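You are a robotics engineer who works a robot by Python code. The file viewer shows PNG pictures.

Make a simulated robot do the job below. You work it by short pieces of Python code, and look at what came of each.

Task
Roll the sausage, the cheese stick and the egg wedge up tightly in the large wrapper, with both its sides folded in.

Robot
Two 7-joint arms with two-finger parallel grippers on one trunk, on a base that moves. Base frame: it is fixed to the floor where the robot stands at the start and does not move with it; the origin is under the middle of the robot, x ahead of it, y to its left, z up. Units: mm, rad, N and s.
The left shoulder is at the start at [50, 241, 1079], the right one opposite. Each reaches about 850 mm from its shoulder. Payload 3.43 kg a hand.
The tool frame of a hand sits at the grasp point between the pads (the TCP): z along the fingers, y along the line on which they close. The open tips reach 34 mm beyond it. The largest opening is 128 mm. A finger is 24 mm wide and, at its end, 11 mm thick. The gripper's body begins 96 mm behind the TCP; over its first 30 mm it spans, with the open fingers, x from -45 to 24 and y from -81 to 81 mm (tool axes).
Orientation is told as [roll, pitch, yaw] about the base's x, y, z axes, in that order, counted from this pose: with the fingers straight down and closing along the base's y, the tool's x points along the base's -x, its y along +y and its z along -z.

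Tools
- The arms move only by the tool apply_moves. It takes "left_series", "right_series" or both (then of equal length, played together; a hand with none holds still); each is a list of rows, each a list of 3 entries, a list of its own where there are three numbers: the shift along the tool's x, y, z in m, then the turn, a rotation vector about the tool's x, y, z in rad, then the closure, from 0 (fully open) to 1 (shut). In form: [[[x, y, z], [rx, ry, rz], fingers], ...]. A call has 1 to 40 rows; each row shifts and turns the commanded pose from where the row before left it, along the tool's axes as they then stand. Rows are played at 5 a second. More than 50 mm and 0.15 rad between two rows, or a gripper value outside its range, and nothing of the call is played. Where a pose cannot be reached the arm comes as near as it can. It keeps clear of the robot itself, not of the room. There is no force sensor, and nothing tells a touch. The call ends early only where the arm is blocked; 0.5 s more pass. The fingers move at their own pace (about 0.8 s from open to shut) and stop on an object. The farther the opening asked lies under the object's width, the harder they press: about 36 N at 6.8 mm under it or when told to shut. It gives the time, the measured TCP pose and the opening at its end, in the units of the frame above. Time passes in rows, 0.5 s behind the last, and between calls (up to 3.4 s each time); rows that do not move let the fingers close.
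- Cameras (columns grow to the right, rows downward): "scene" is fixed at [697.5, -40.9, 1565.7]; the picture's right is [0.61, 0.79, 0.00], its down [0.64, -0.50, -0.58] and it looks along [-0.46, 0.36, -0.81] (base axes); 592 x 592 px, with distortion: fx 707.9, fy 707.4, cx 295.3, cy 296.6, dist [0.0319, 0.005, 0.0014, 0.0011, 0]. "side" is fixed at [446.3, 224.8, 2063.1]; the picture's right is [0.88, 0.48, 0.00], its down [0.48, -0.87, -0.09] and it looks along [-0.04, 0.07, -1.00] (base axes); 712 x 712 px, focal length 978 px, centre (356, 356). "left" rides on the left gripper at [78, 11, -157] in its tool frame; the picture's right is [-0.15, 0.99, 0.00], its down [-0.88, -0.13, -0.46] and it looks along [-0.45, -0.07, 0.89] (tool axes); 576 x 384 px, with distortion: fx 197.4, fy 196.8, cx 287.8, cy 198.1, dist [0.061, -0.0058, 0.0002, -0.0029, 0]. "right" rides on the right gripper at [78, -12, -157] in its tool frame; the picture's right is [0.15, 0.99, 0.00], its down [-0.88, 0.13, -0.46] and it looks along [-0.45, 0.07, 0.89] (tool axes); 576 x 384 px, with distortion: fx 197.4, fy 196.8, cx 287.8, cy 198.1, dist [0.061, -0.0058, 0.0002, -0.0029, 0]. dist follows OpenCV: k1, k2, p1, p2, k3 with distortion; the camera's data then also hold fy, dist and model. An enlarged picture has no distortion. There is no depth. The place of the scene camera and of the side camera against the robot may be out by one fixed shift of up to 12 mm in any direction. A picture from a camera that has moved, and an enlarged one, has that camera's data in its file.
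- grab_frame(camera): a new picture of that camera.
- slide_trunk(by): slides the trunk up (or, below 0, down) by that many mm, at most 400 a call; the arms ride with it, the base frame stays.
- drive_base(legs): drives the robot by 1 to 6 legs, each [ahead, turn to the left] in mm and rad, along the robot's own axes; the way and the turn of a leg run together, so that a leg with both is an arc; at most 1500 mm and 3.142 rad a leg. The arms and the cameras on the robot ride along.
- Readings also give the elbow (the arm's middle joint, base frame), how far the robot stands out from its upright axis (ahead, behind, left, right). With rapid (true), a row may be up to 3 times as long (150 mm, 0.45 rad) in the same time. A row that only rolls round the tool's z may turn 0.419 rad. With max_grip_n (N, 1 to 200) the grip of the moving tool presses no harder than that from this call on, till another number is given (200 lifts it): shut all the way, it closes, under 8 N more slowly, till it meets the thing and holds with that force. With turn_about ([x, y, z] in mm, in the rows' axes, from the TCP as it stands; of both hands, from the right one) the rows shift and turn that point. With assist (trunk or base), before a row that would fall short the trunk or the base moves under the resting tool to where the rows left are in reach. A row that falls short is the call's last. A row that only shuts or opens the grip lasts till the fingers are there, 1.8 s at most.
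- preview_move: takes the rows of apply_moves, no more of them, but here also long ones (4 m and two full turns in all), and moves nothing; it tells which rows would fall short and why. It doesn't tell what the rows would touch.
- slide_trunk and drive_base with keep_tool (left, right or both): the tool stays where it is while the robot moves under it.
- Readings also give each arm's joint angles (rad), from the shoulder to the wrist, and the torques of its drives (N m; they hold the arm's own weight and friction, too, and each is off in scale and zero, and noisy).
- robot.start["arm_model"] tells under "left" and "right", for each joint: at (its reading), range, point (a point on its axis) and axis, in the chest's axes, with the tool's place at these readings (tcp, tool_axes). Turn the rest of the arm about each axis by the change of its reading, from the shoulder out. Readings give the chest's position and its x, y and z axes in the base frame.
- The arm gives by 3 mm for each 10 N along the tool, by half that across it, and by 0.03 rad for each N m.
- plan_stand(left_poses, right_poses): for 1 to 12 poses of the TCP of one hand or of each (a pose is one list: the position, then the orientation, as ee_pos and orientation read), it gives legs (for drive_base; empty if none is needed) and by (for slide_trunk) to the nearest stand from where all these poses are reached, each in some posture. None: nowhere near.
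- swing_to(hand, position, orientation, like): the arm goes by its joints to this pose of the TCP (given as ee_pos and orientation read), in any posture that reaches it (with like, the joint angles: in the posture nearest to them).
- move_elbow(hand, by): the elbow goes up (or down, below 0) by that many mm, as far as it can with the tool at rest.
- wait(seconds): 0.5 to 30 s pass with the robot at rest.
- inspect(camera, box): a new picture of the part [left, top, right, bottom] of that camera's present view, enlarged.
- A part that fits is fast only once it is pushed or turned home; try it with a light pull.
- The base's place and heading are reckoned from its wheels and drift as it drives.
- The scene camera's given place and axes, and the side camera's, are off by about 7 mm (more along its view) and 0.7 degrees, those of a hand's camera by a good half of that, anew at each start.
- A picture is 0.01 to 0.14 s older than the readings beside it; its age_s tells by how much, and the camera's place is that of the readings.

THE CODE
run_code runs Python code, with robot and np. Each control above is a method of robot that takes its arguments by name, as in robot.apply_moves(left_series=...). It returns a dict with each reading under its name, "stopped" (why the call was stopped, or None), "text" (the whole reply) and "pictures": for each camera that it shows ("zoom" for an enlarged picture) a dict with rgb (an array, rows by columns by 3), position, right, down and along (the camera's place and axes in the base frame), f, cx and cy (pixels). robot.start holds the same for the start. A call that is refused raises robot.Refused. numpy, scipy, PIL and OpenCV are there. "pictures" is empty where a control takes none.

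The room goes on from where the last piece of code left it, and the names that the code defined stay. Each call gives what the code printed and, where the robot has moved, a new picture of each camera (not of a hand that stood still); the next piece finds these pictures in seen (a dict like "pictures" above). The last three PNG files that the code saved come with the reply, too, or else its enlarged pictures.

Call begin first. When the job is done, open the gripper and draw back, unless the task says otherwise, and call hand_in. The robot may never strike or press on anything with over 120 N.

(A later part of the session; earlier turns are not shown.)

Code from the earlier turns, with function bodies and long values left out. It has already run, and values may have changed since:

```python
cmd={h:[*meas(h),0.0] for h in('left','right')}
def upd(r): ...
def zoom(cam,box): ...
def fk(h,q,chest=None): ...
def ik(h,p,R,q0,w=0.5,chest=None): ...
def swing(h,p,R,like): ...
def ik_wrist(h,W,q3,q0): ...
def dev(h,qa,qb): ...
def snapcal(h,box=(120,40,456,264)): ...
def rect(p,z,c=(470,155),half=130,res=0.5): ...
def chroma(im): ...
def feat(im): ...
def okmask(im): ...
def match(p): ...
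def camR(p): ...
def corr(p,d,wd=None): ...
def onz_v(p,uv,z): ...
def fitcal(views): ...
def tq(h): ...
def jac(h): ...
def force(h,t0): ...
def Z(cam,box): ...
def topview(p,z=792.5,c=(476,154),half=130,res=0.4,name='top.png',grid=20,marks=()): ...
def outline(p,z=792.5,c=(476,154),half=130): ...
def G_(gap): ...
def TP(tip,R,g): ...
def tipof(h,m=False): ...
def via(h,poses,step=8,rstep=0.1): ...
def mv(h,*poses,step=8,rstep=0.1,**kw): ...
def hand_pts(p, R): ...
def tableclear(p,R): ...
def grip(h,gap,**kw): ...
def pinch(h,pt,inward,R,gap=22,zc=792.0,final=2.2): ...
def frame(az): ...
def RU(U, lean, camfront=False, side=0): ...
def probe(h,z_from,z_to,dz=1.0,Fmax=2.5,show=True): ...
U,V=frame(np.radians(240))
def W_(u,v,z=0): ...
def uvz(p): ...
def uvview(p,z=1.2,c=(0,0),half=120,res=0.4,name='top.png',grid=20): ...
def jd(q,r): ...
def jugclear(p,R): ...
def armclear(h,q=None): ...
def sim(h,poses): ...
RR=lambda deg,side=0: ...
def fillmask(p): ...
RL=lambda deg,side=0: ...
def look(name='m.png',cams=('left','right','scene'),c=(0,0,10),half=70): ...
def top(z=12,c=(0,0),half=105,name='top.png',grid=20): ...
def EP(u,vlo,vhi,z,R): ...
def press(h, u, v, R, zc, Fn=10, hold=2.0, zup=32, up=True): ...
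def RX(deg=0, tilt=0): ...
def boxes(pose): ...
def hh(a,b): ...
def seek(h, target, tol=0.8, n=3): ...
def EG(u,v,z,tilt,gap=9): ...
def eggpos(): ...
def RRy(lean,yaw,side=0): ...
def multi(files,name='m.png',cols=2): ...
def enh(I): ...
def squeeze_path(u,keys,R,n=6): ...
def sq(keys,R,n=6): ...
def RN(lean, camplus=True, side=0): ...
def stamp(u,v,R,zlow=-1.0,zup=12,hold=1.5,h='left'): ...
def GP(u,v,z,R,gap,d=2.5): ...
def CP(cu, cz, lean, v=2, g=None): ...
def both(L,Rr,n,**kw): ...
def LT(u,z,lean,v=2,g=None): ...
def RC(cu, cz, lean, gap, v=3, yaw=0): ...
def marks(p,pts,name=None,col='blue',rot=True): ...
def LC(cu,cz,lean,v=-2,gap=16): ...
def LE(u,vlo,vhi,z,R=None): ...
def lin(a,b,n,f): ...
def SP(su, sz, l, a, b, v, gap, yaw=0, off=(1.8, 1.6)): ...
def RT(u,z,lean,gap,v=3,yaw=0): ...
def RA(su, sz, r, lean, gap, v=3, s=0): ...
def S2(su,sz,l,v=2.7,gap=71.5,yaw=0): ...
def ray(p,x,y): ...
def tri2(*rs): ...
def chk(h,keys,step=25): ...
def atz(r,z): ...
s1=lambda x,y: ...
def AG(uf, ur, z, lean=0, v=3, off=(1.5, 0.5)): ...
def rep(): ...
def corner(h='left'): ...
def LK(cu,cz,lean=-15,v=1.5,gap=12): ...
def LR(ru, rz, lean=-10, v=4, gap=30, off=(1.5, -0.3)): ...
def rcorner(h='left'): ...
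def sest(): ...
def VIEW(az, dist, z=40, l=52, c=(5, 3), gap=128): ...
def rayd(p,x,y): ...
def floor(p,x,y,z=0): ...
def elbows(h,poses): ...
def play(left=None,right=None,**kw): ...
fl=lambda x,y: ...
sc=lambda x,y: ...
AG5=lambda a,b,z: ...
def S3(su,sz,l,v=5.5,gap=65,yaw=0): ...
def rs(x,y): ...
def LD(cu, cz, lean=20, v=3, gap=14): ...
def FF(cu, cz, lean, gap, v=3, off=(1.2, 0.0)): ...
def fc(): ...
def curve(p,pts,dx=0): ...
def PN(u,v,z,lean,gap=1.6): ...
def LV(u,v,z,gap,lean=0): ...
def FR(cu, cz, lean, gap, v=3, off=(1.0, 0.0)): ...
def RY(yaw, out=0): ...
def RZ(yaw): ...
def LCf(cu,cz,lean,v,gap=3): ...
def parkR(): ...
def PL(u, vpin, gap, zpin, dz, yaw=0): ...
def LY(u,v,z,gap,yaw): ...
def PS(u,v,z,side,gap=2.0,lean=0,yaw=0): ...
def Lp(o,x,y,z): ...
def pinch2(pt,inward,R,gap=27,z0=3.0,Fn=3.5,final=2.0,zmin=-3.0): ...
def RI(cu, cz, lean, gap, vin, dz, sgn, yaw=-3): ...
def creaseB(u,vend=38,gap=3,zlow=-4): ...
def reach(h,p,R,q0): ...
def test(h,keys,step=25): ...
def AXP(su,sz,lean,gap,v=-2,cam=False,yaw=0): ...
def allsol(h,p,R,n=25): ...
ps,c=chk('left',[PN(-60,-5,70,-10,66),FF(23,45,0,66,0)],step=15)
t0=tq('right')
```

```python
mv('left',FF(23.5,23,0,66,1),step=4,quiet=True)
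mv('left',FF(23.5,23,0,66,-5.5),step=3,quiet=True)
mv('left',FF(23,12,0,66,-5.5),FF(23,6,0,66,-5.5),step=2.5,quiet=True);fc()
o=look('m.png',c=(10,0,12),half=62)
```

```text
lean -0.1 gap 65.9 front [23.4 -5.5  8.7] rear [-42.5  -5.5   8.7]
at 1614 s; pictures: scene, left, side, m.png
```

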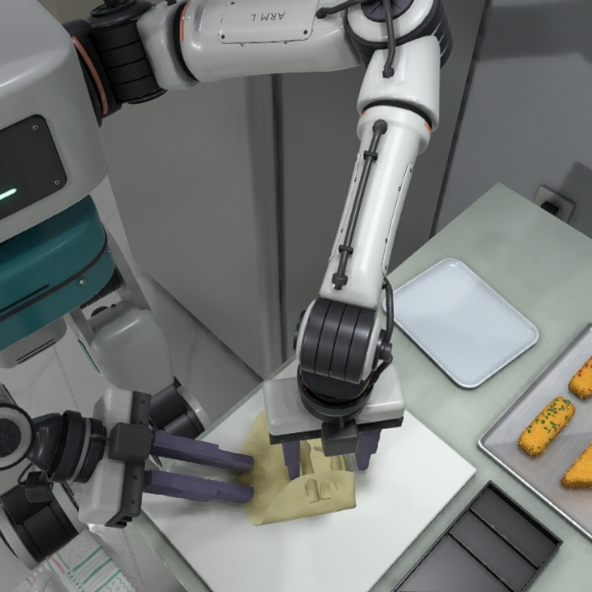

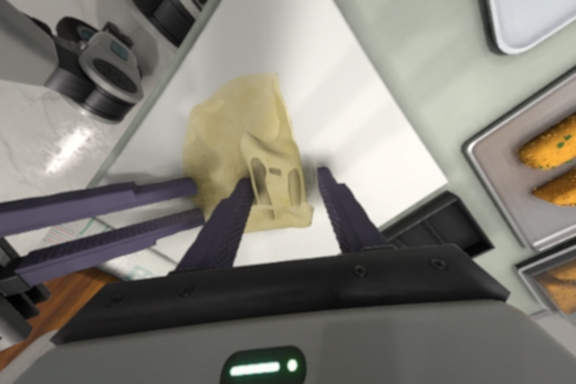

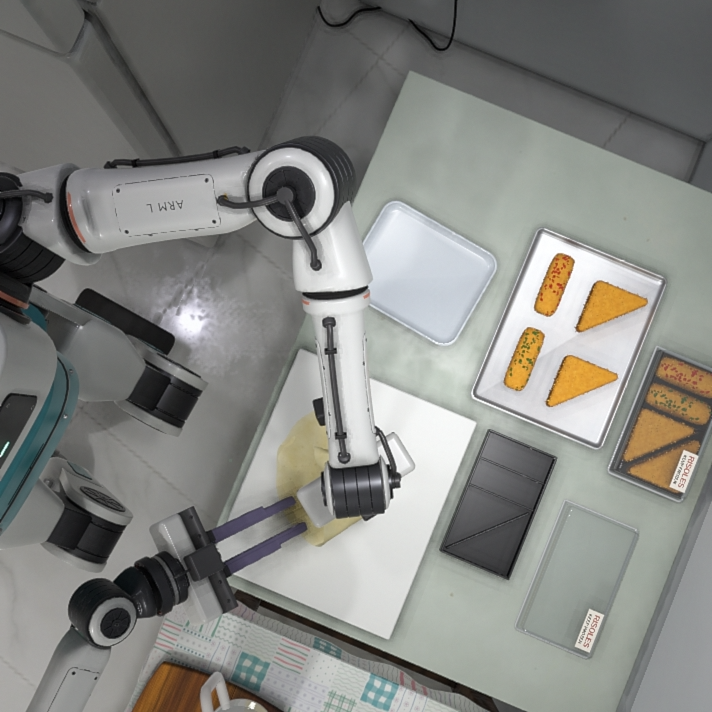

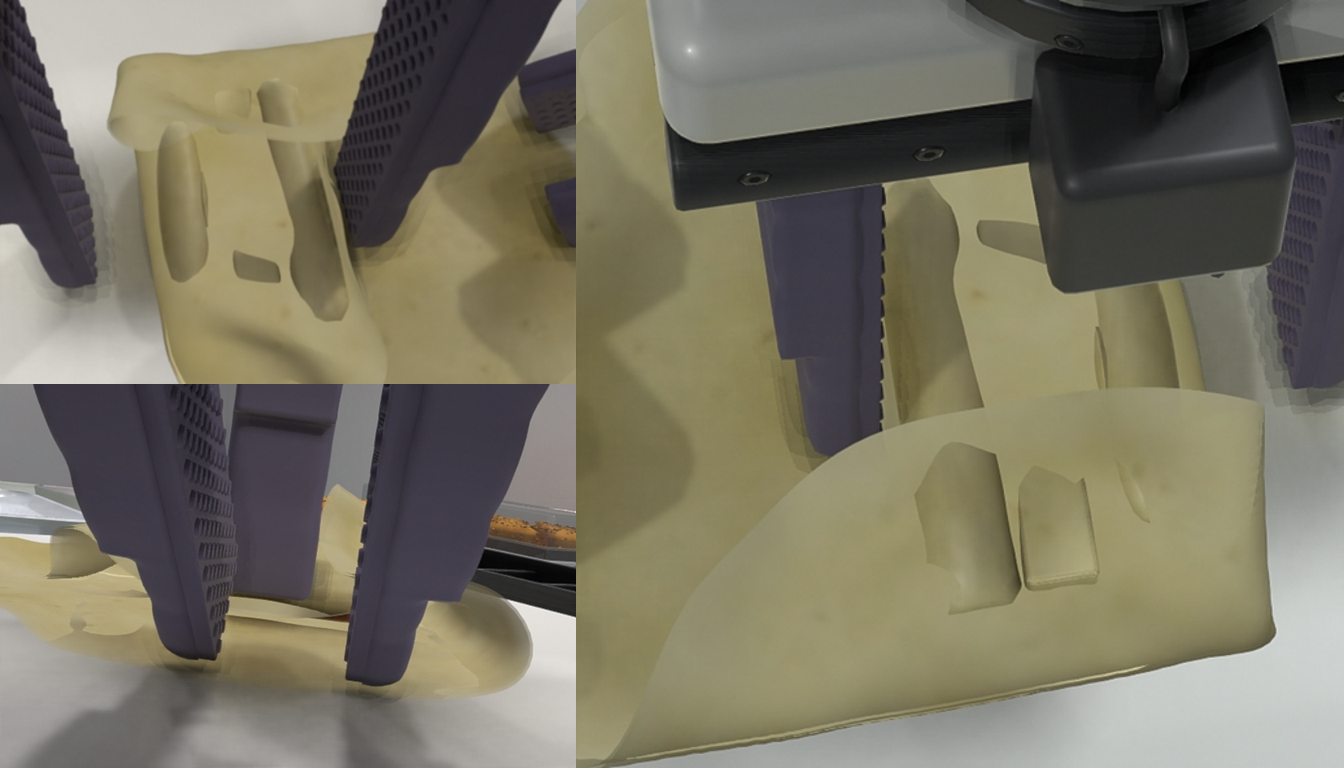

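```python
t0=tq('left')
mv('left',FF(22,7,0,70,-5.5),FF(12,7,0,70,-5.5),step=1.5,quiet=True);fc();print(force('left',t0).round(1))
o=look('m.png',c=(0,-5,12),half=70)
```

```text
lean -0.1 gap 70.3 front [13.1 -6.4  8.7] rear [-57.2  -6.4   8.7]
[-0.9  2.1  1.6]
at 1617 s; pictures: scene, left, side, m.png
```

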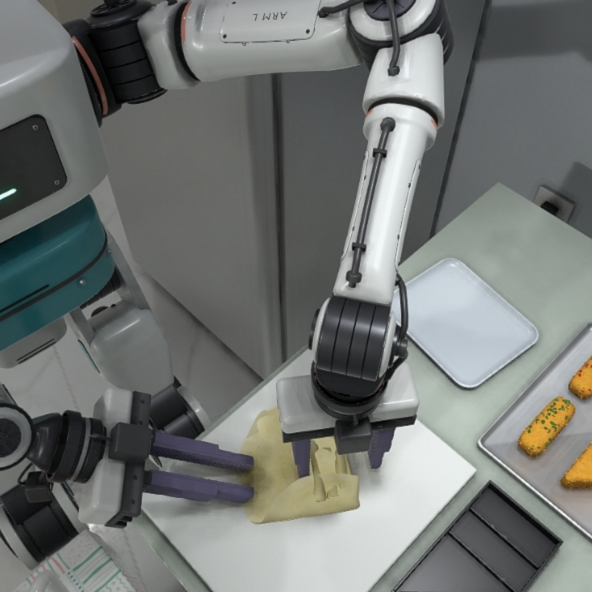

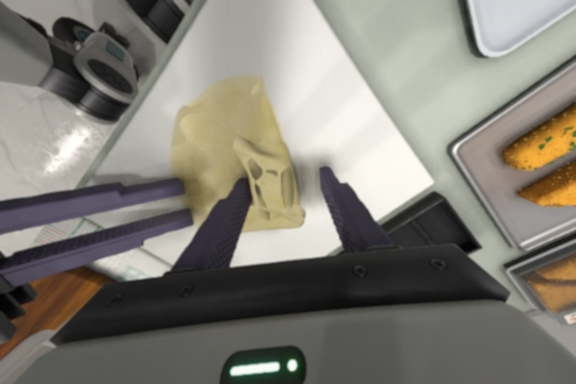

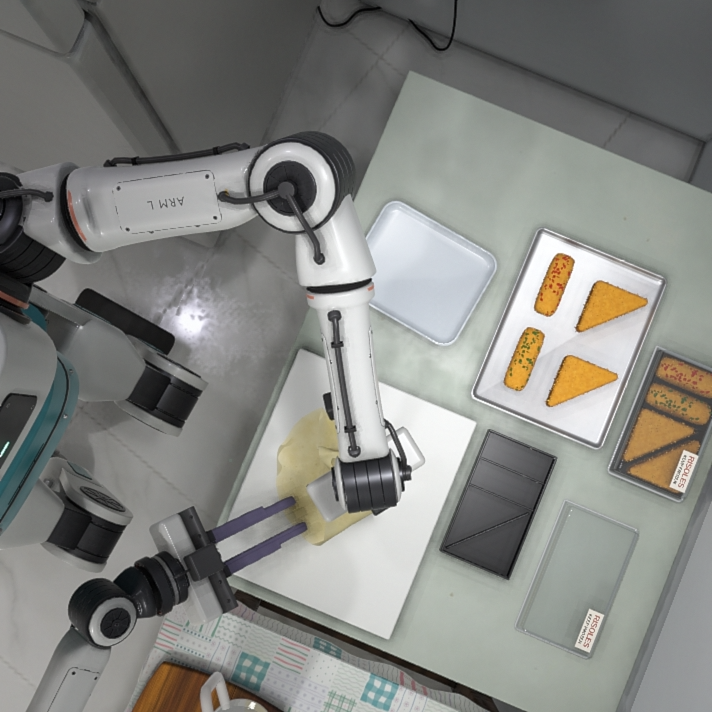

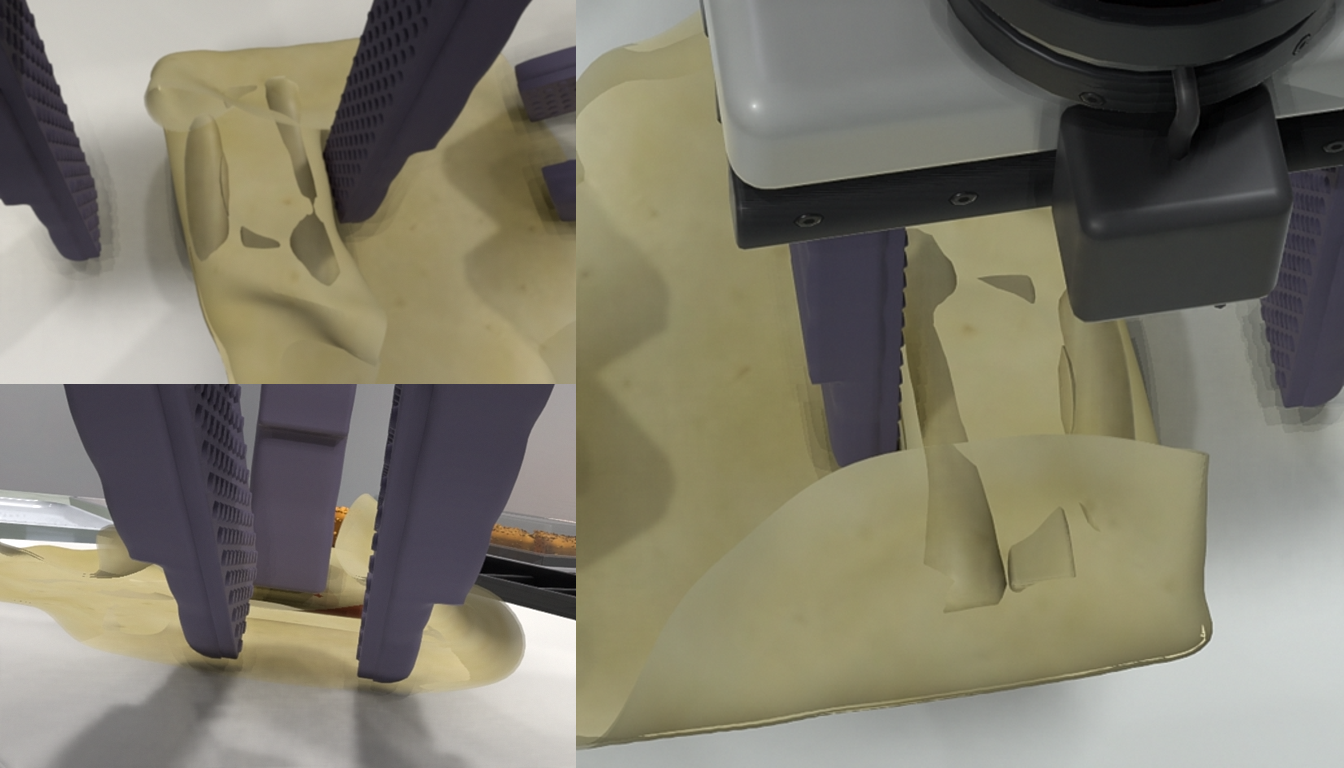

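```python
t0=tq('left')
mv('left',FF(4,7,0,70,-5.5),step=1.5,quiet=True);fc();print(force('left',t0).round(1))
o=look('m.png',c=(-5,-5,12),half=70)
```

```text
lean -0.2 gap 70.3 front [ 5.  -4.5  7.9] rear [-65.3  -4.5   7.7]
[ 1.   0.3 -0.2]
at 1618 s; pictures: scene, left, side, m.png
```

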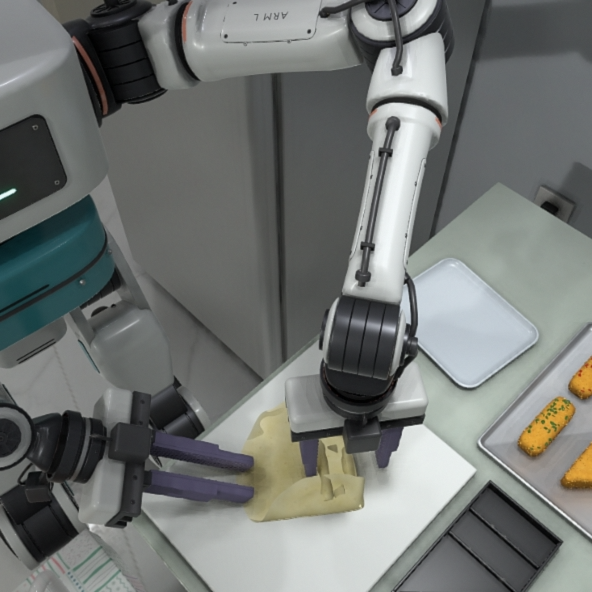

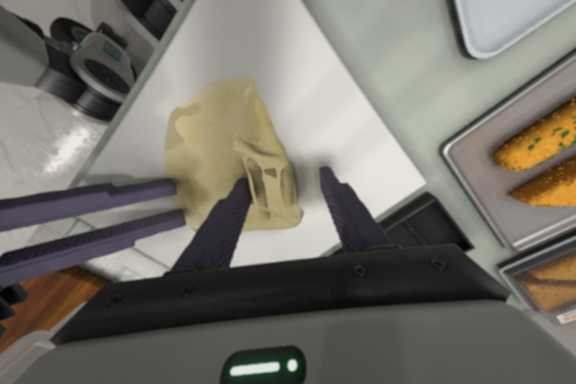

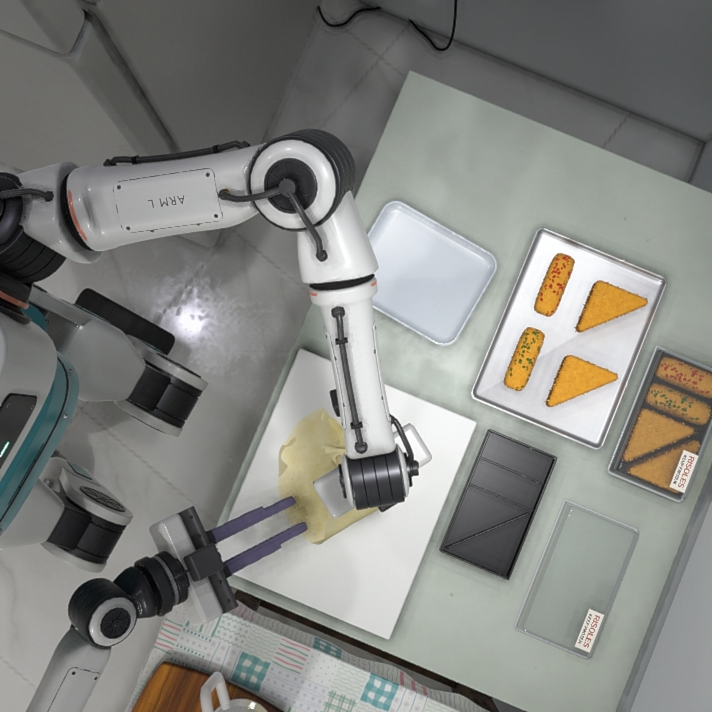

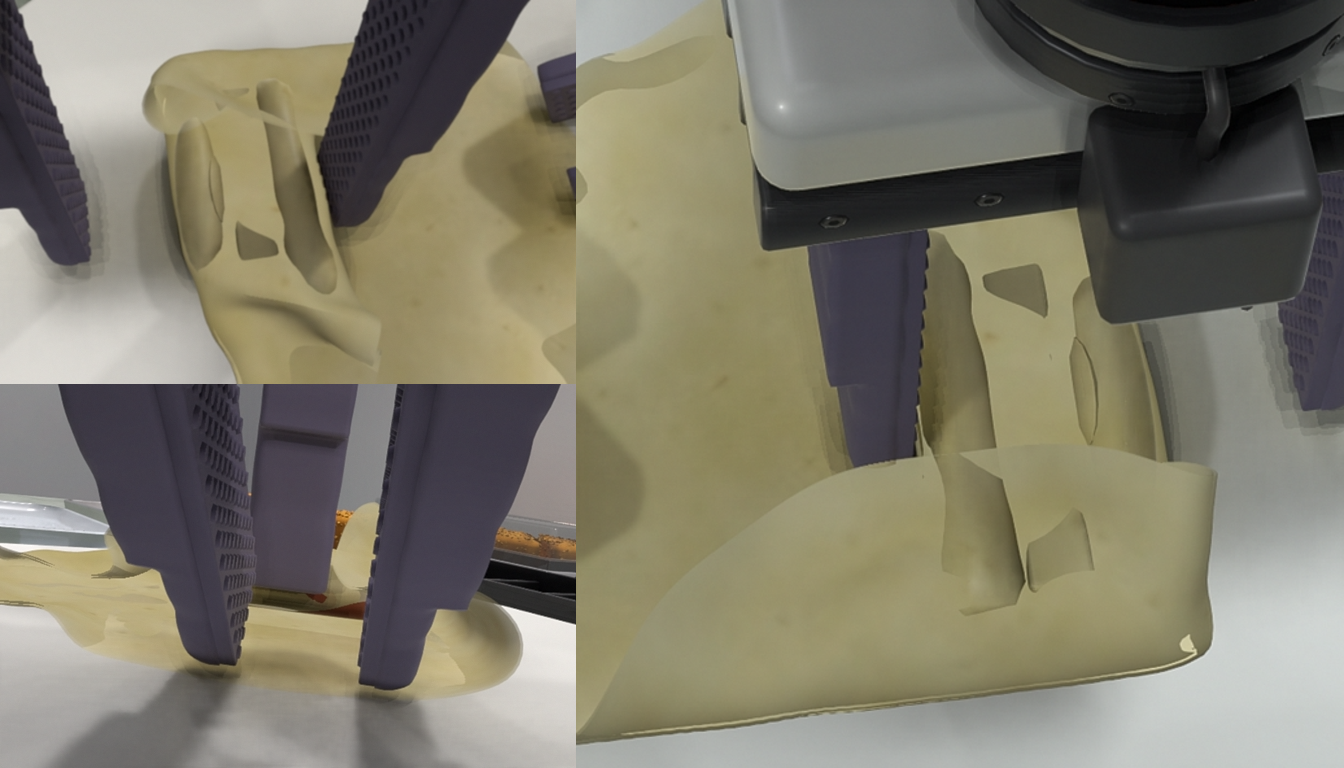

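```python
upd(robot.wait(seconds=2))
mv('left',FF(7,9,0,70,-5.5),FF(9,25,0,70,-5.5),FF(9,60,0,70,-8),step=4,quiet=True)
ps,c=chk('left',[PN(-85,-30,80,-25,50)],step=15);print(c);play(left=ps,quiet=True)
o=look('m.png',c=(0,-15,12),half=85)
_=top(z=14,c=(15,-20),half=110,name='top.png',grid=20)
```

```text
(310, 76, 220, 159)
at 1626 s; pictures: scene, left, side, m.png, top.png
```

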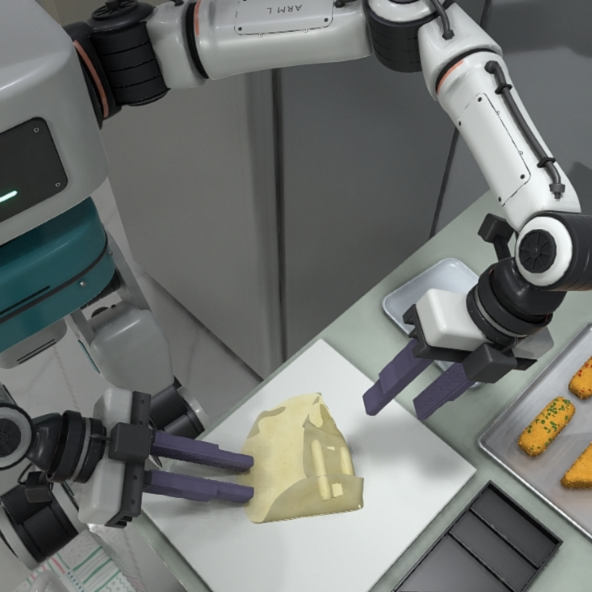

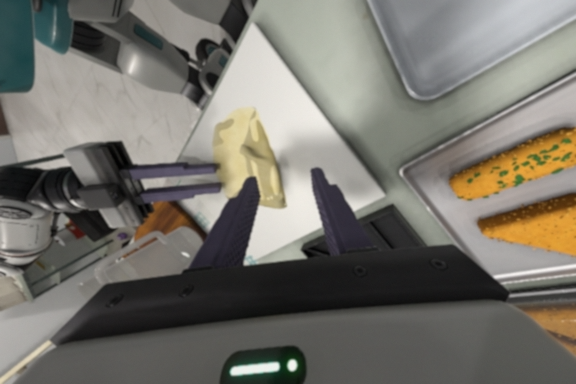

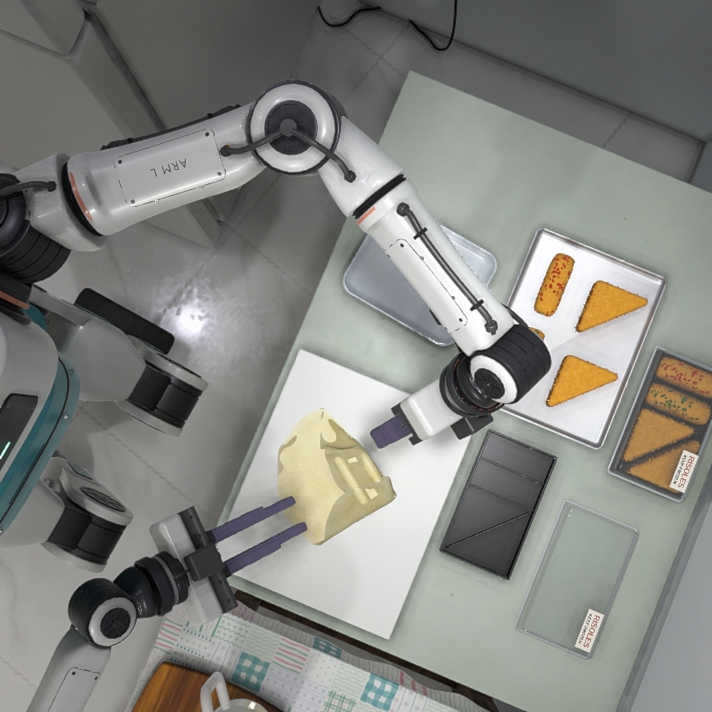

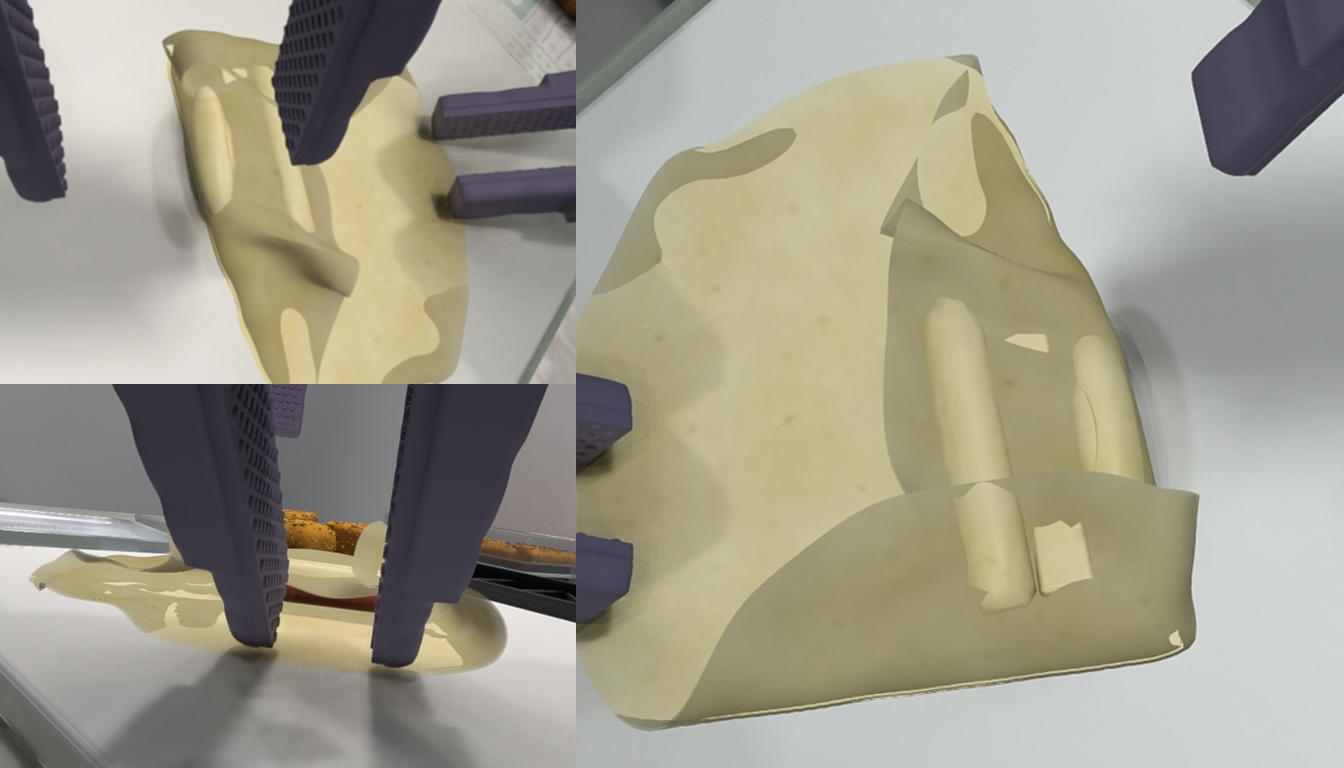

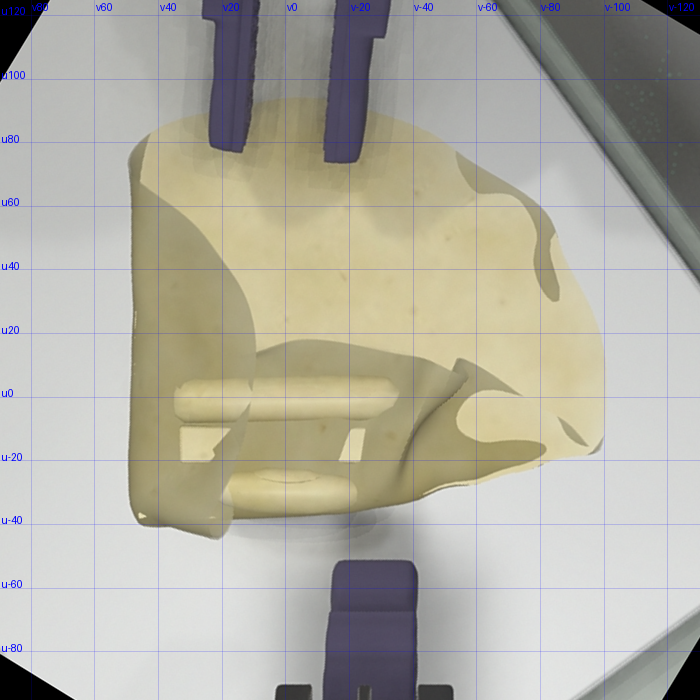

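```python
R=RL(-10,1.5)
k=TP(W_(13,-93,45),R,G_(27))
ps,c=chk('left',[TP(W_(-40,-70,75),RL(-15,1),G_(27)),k],step=15);print(c)
play(left=ps,quiet=True,max_grip_n=12)
pinch2(W_(13,-79,0)[:2],V[:2],R)
o=look('m.png',c=(10,-60,10),half=70)
```

```text
(323, 70, 240, 159)
left gap 26.6
3.0 [ 14.7 -92.1   5.4] [ 0.6 -2.3 -2.2]
2.0 [ 12.8 -91.2   3.9] [-1.  -0.1  0.4]
1.0 [ 13.  -91.3   3.7] [-0.5 -1.1 -1.4]
0.0 [ 12.9 -91.2   3.5] [ 0.2 -1.1 -4.5]
gap 1.7 [ 13.8 -78.8   4.2] [-0.9 -1.  -3.2]
at 1637 s; pictures: scene, left, side, m.png
```

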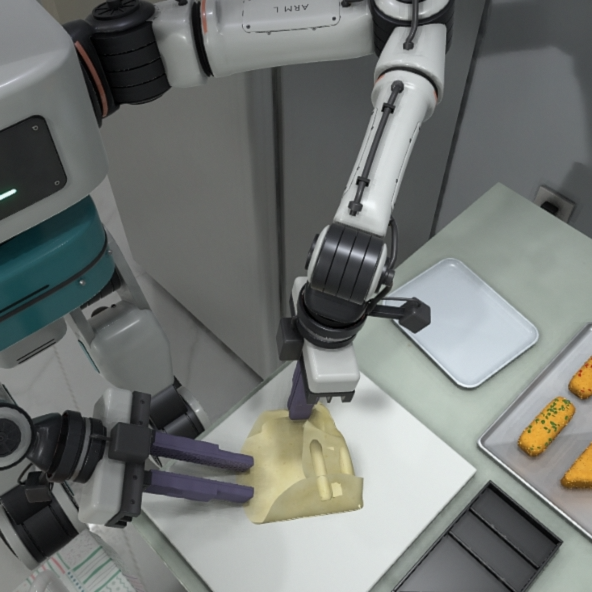

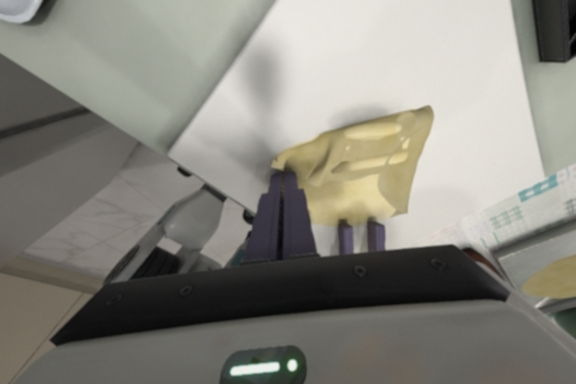

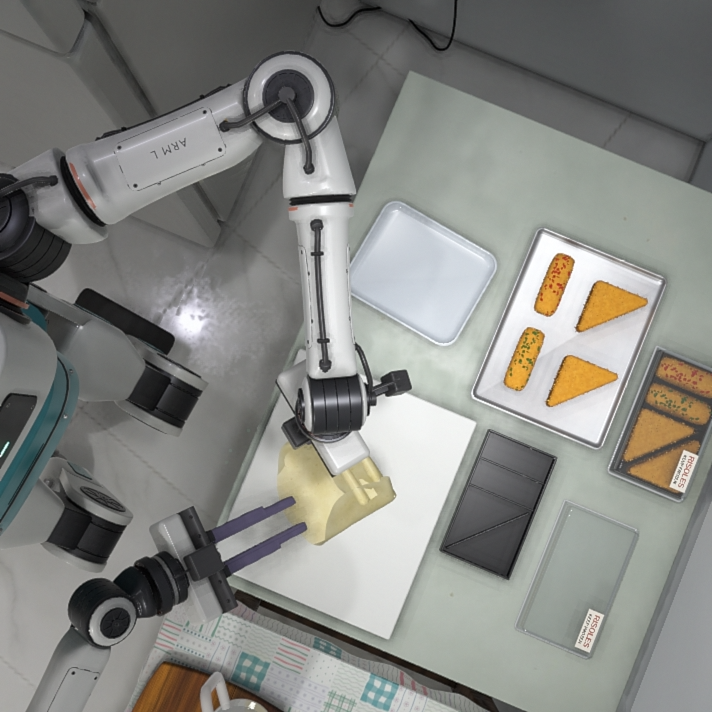

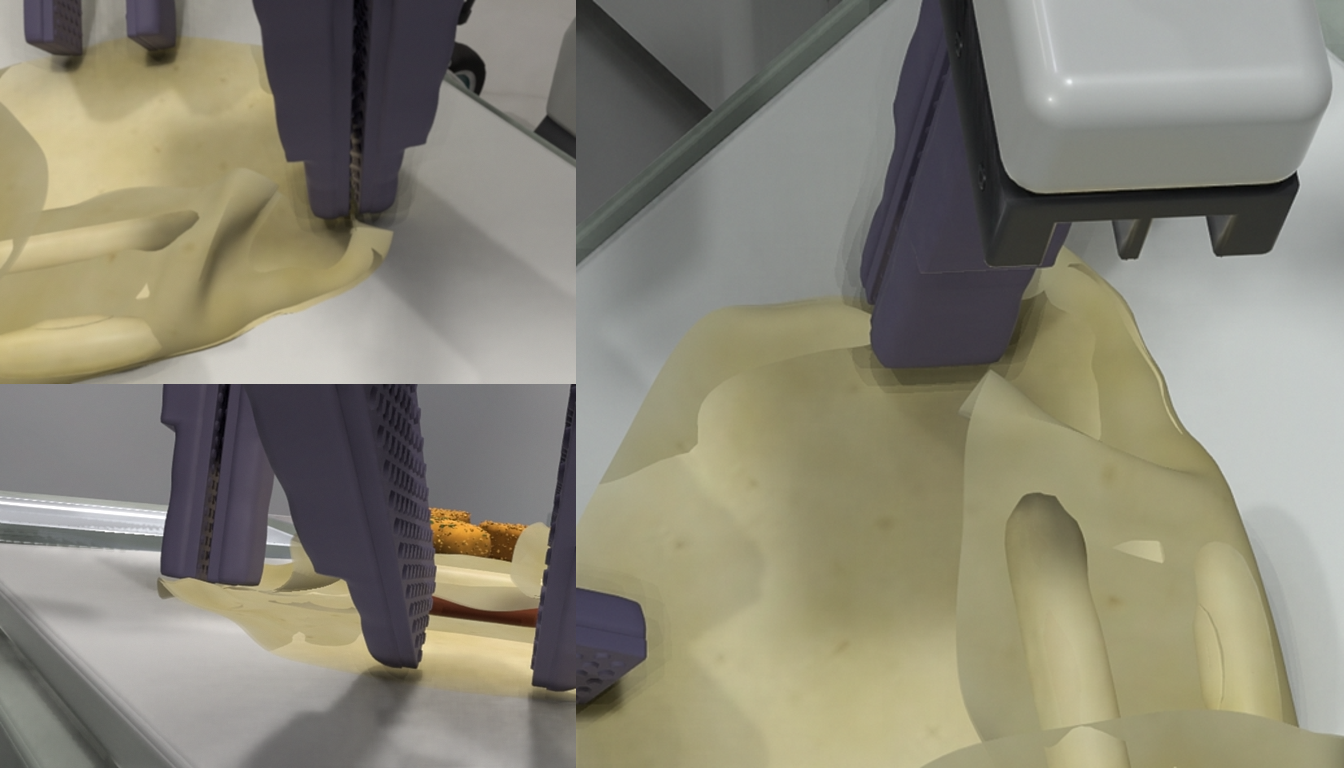

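```python
g=cmd['left'][2];R=RL(-10,0)
KA=lambda v,z,u=12: TP(W_(u,v,z),R,g)
mv('left',KA(-77,14),KA(-67,28),KA(-53,37),step=5,quiet=True)
o=look('m0.png',c=(10,-40,15),half=70)
mv('left',KA(-38,40),KA(-26,37),step=5,quiet=True)
o=look('m.png',c=(10,-25,15),half=70)
```

```text
at 1642 s; pictures: scene, left, side, m0.png, m.png
```

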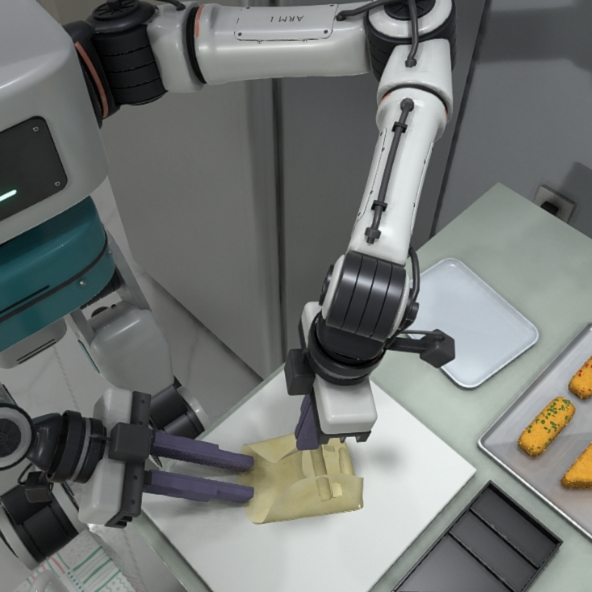

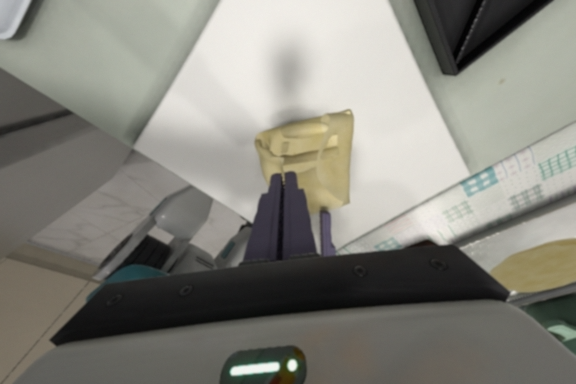

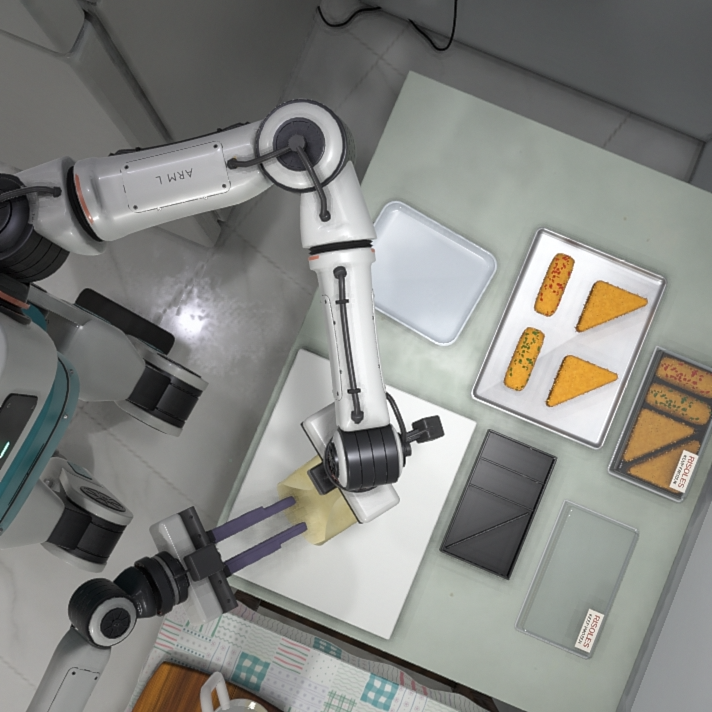

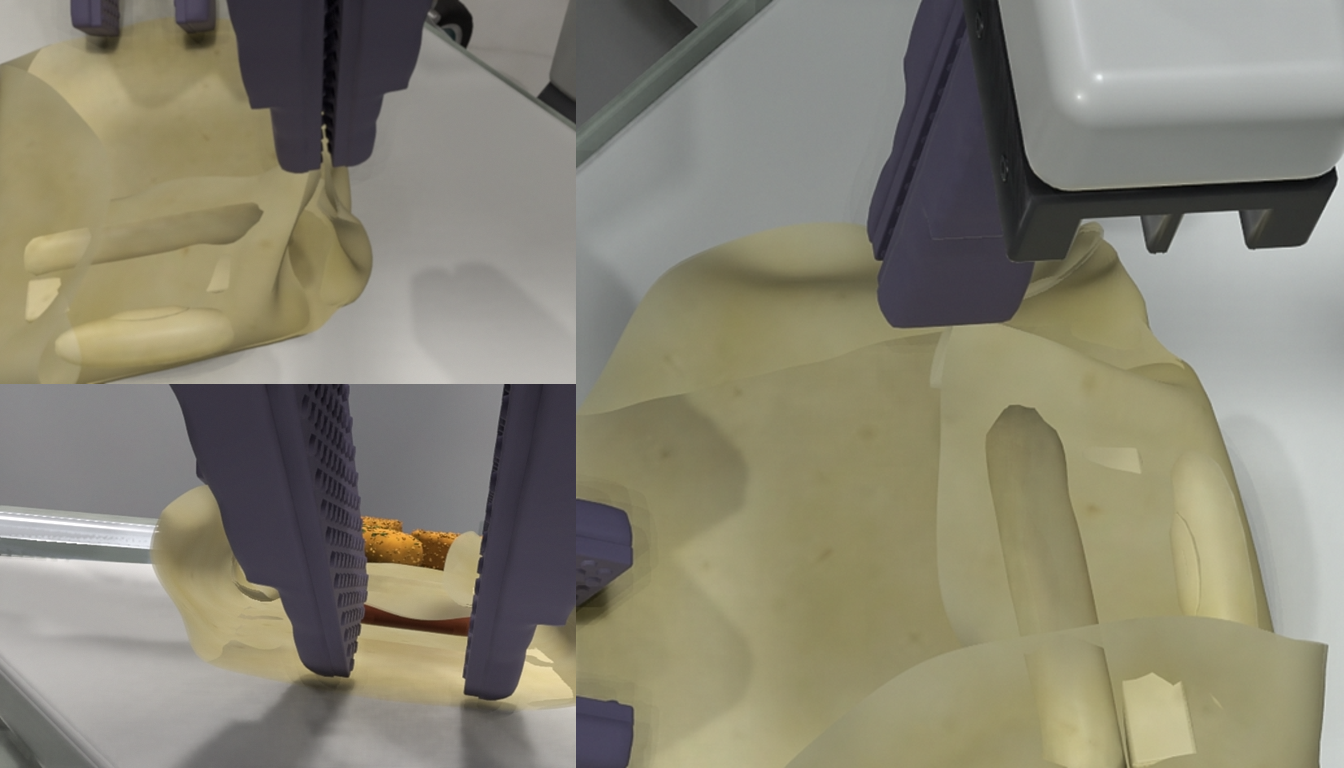

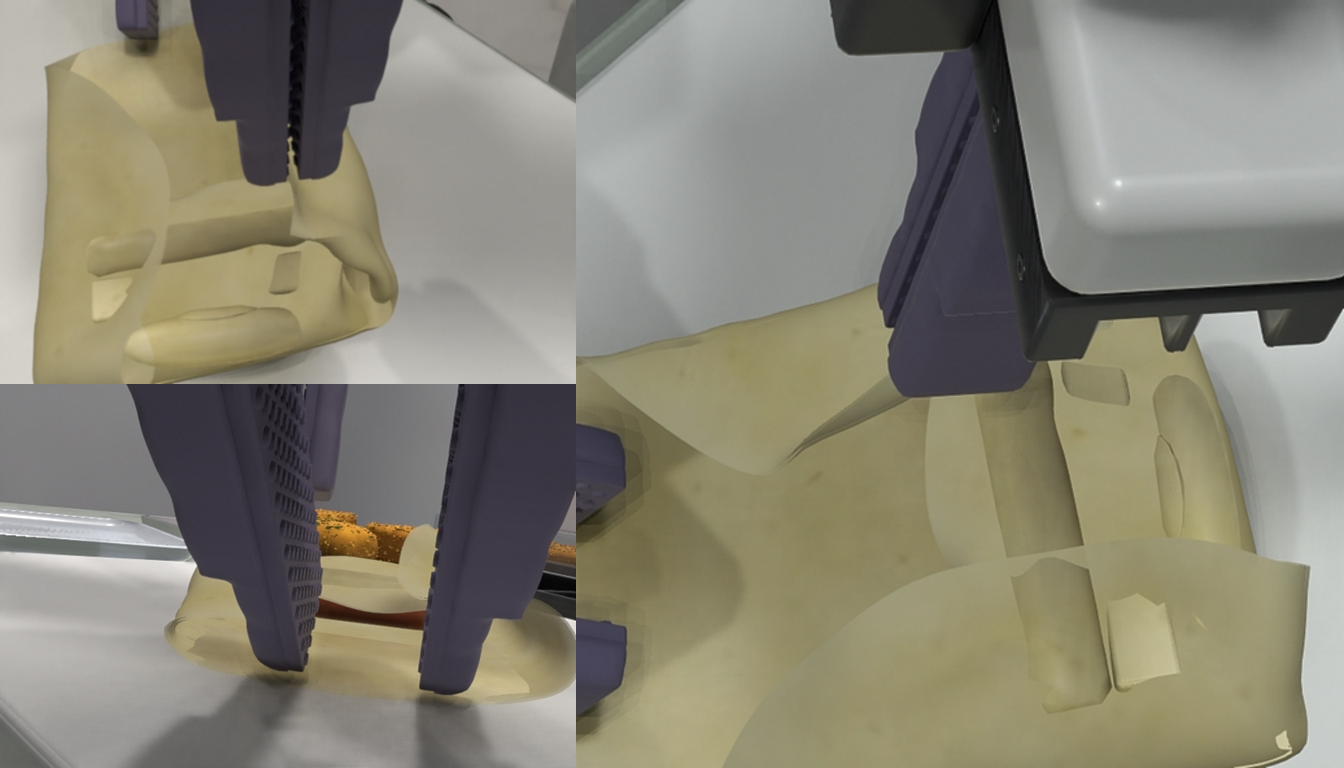

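```python
t0=tq('left')
mv('left',KA(-16,33,10),KA(-8,29,9),step=3,quiet=True);print(force('left',t0).round(1))
o=look('m.png',c=(10,-15,15),half=70)
```

```text
[0.2 0.  0.1]
at 1643 s; pictures: scene, left, side, m.png
```

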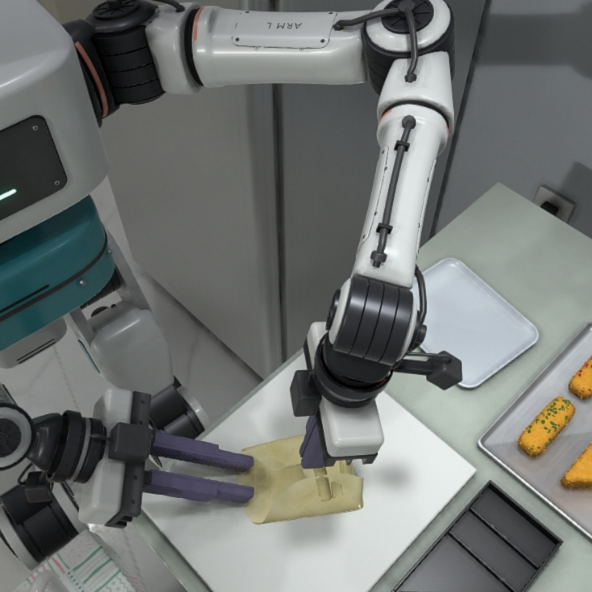

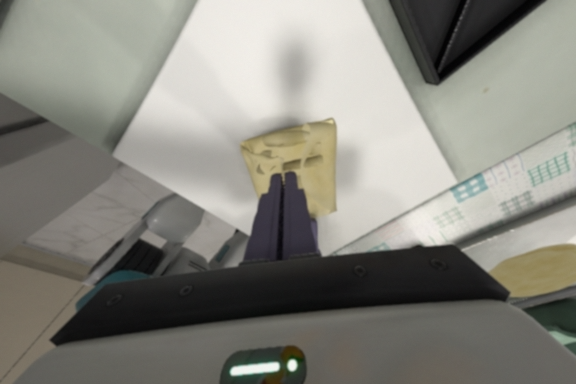

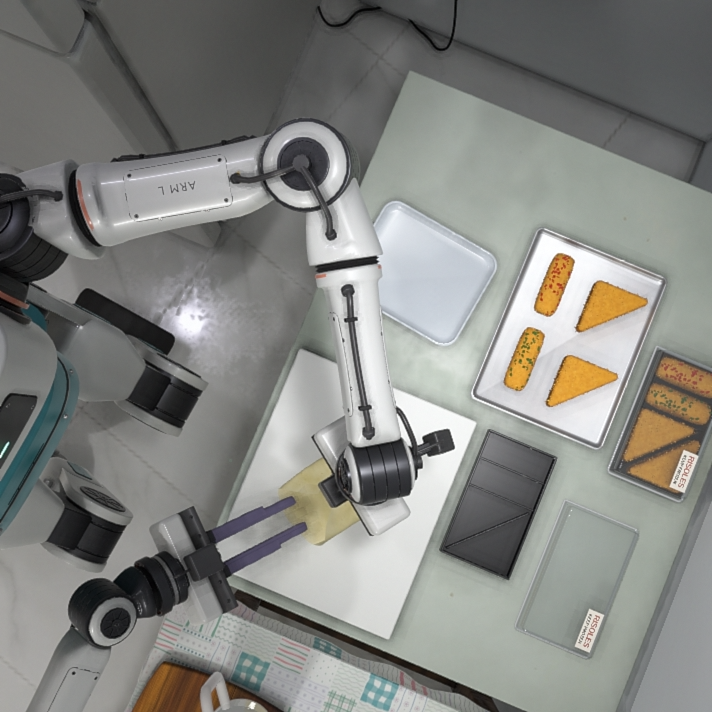

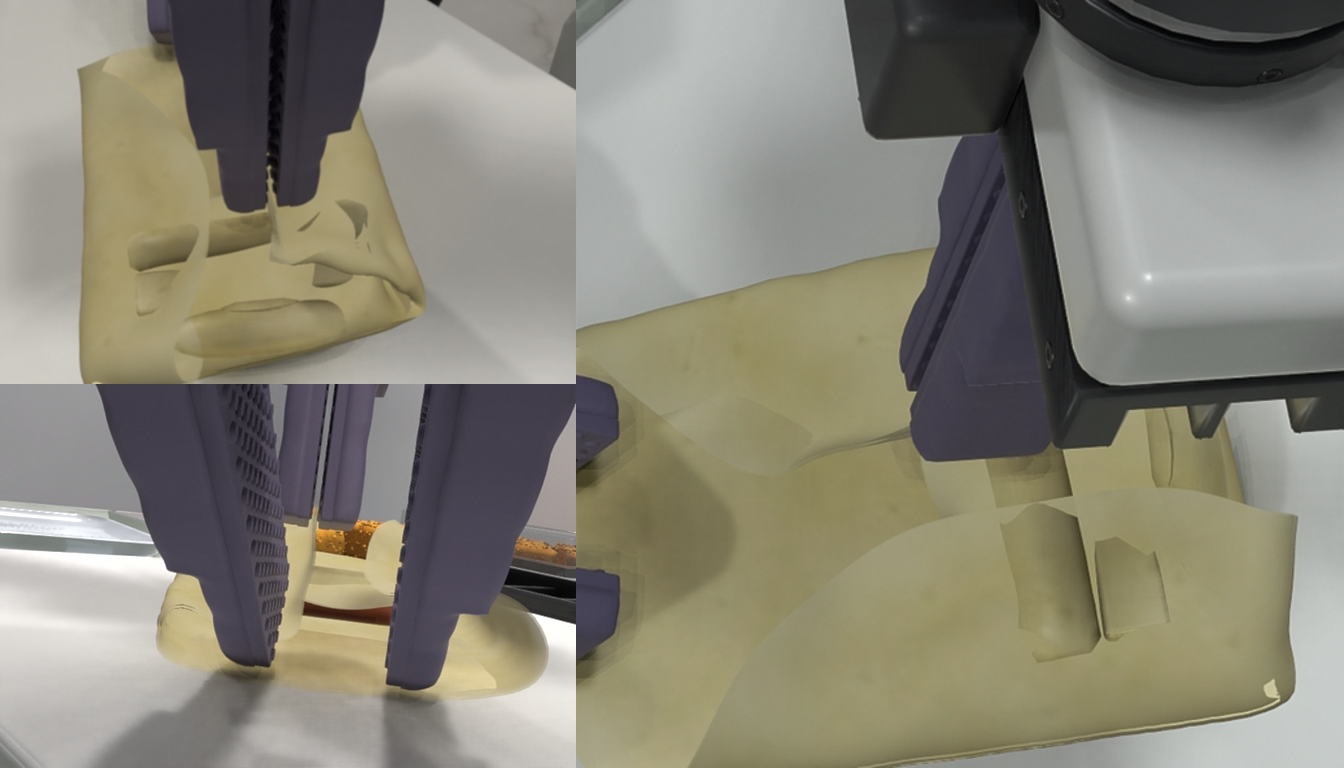

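```python
t0=tq('left')
mv('left',KA(-3,28,8),step=2,quiet=True);print(force('left',t0).round(1))
mv('right',RC(84,6,58,24,v=0,yaw=-6),RC(86,30,58,40,v=4,yaw=-6),step=5,quiet=True,max_grip_n=200)
o=look('m.png',c=(20,-5,15),half=70)
S=o['scene']
for z in(5,12,20): print(z,[tuple(Lp(o,x,y,z)[:2]) for x,y in[(80,68),(80,300),(420,300),(360,110)]])
```

```text
[-0.2 -0.2  0.1]
5 [(np.float64(91.8), np.float64(61.0)), (np.float64(-1.6), np.float64(59.2)), (np.float64(-16.8), np.float64(-38.4)), (np.float64(55.1), np.float64(-36.3))]
12 [(np.float64(84.9), np.float64(59.2)), (np.float64(-5.1), np.float64(57.4)), (np.float64(-19.8), np.float64(-36.7)), (np.float64(49.6), np.float64(-34.7))]
20 [(np.float64(77.1), np.float64(57.1)), (np.float64(-9.2), np.float64(55.3)), (np.float64(-23.2), np.float64(-34.7)), (np.float64(43.2), np.float64(-32.8))]
at 1646 s; pictures: scene, right, left, side, m.png
```

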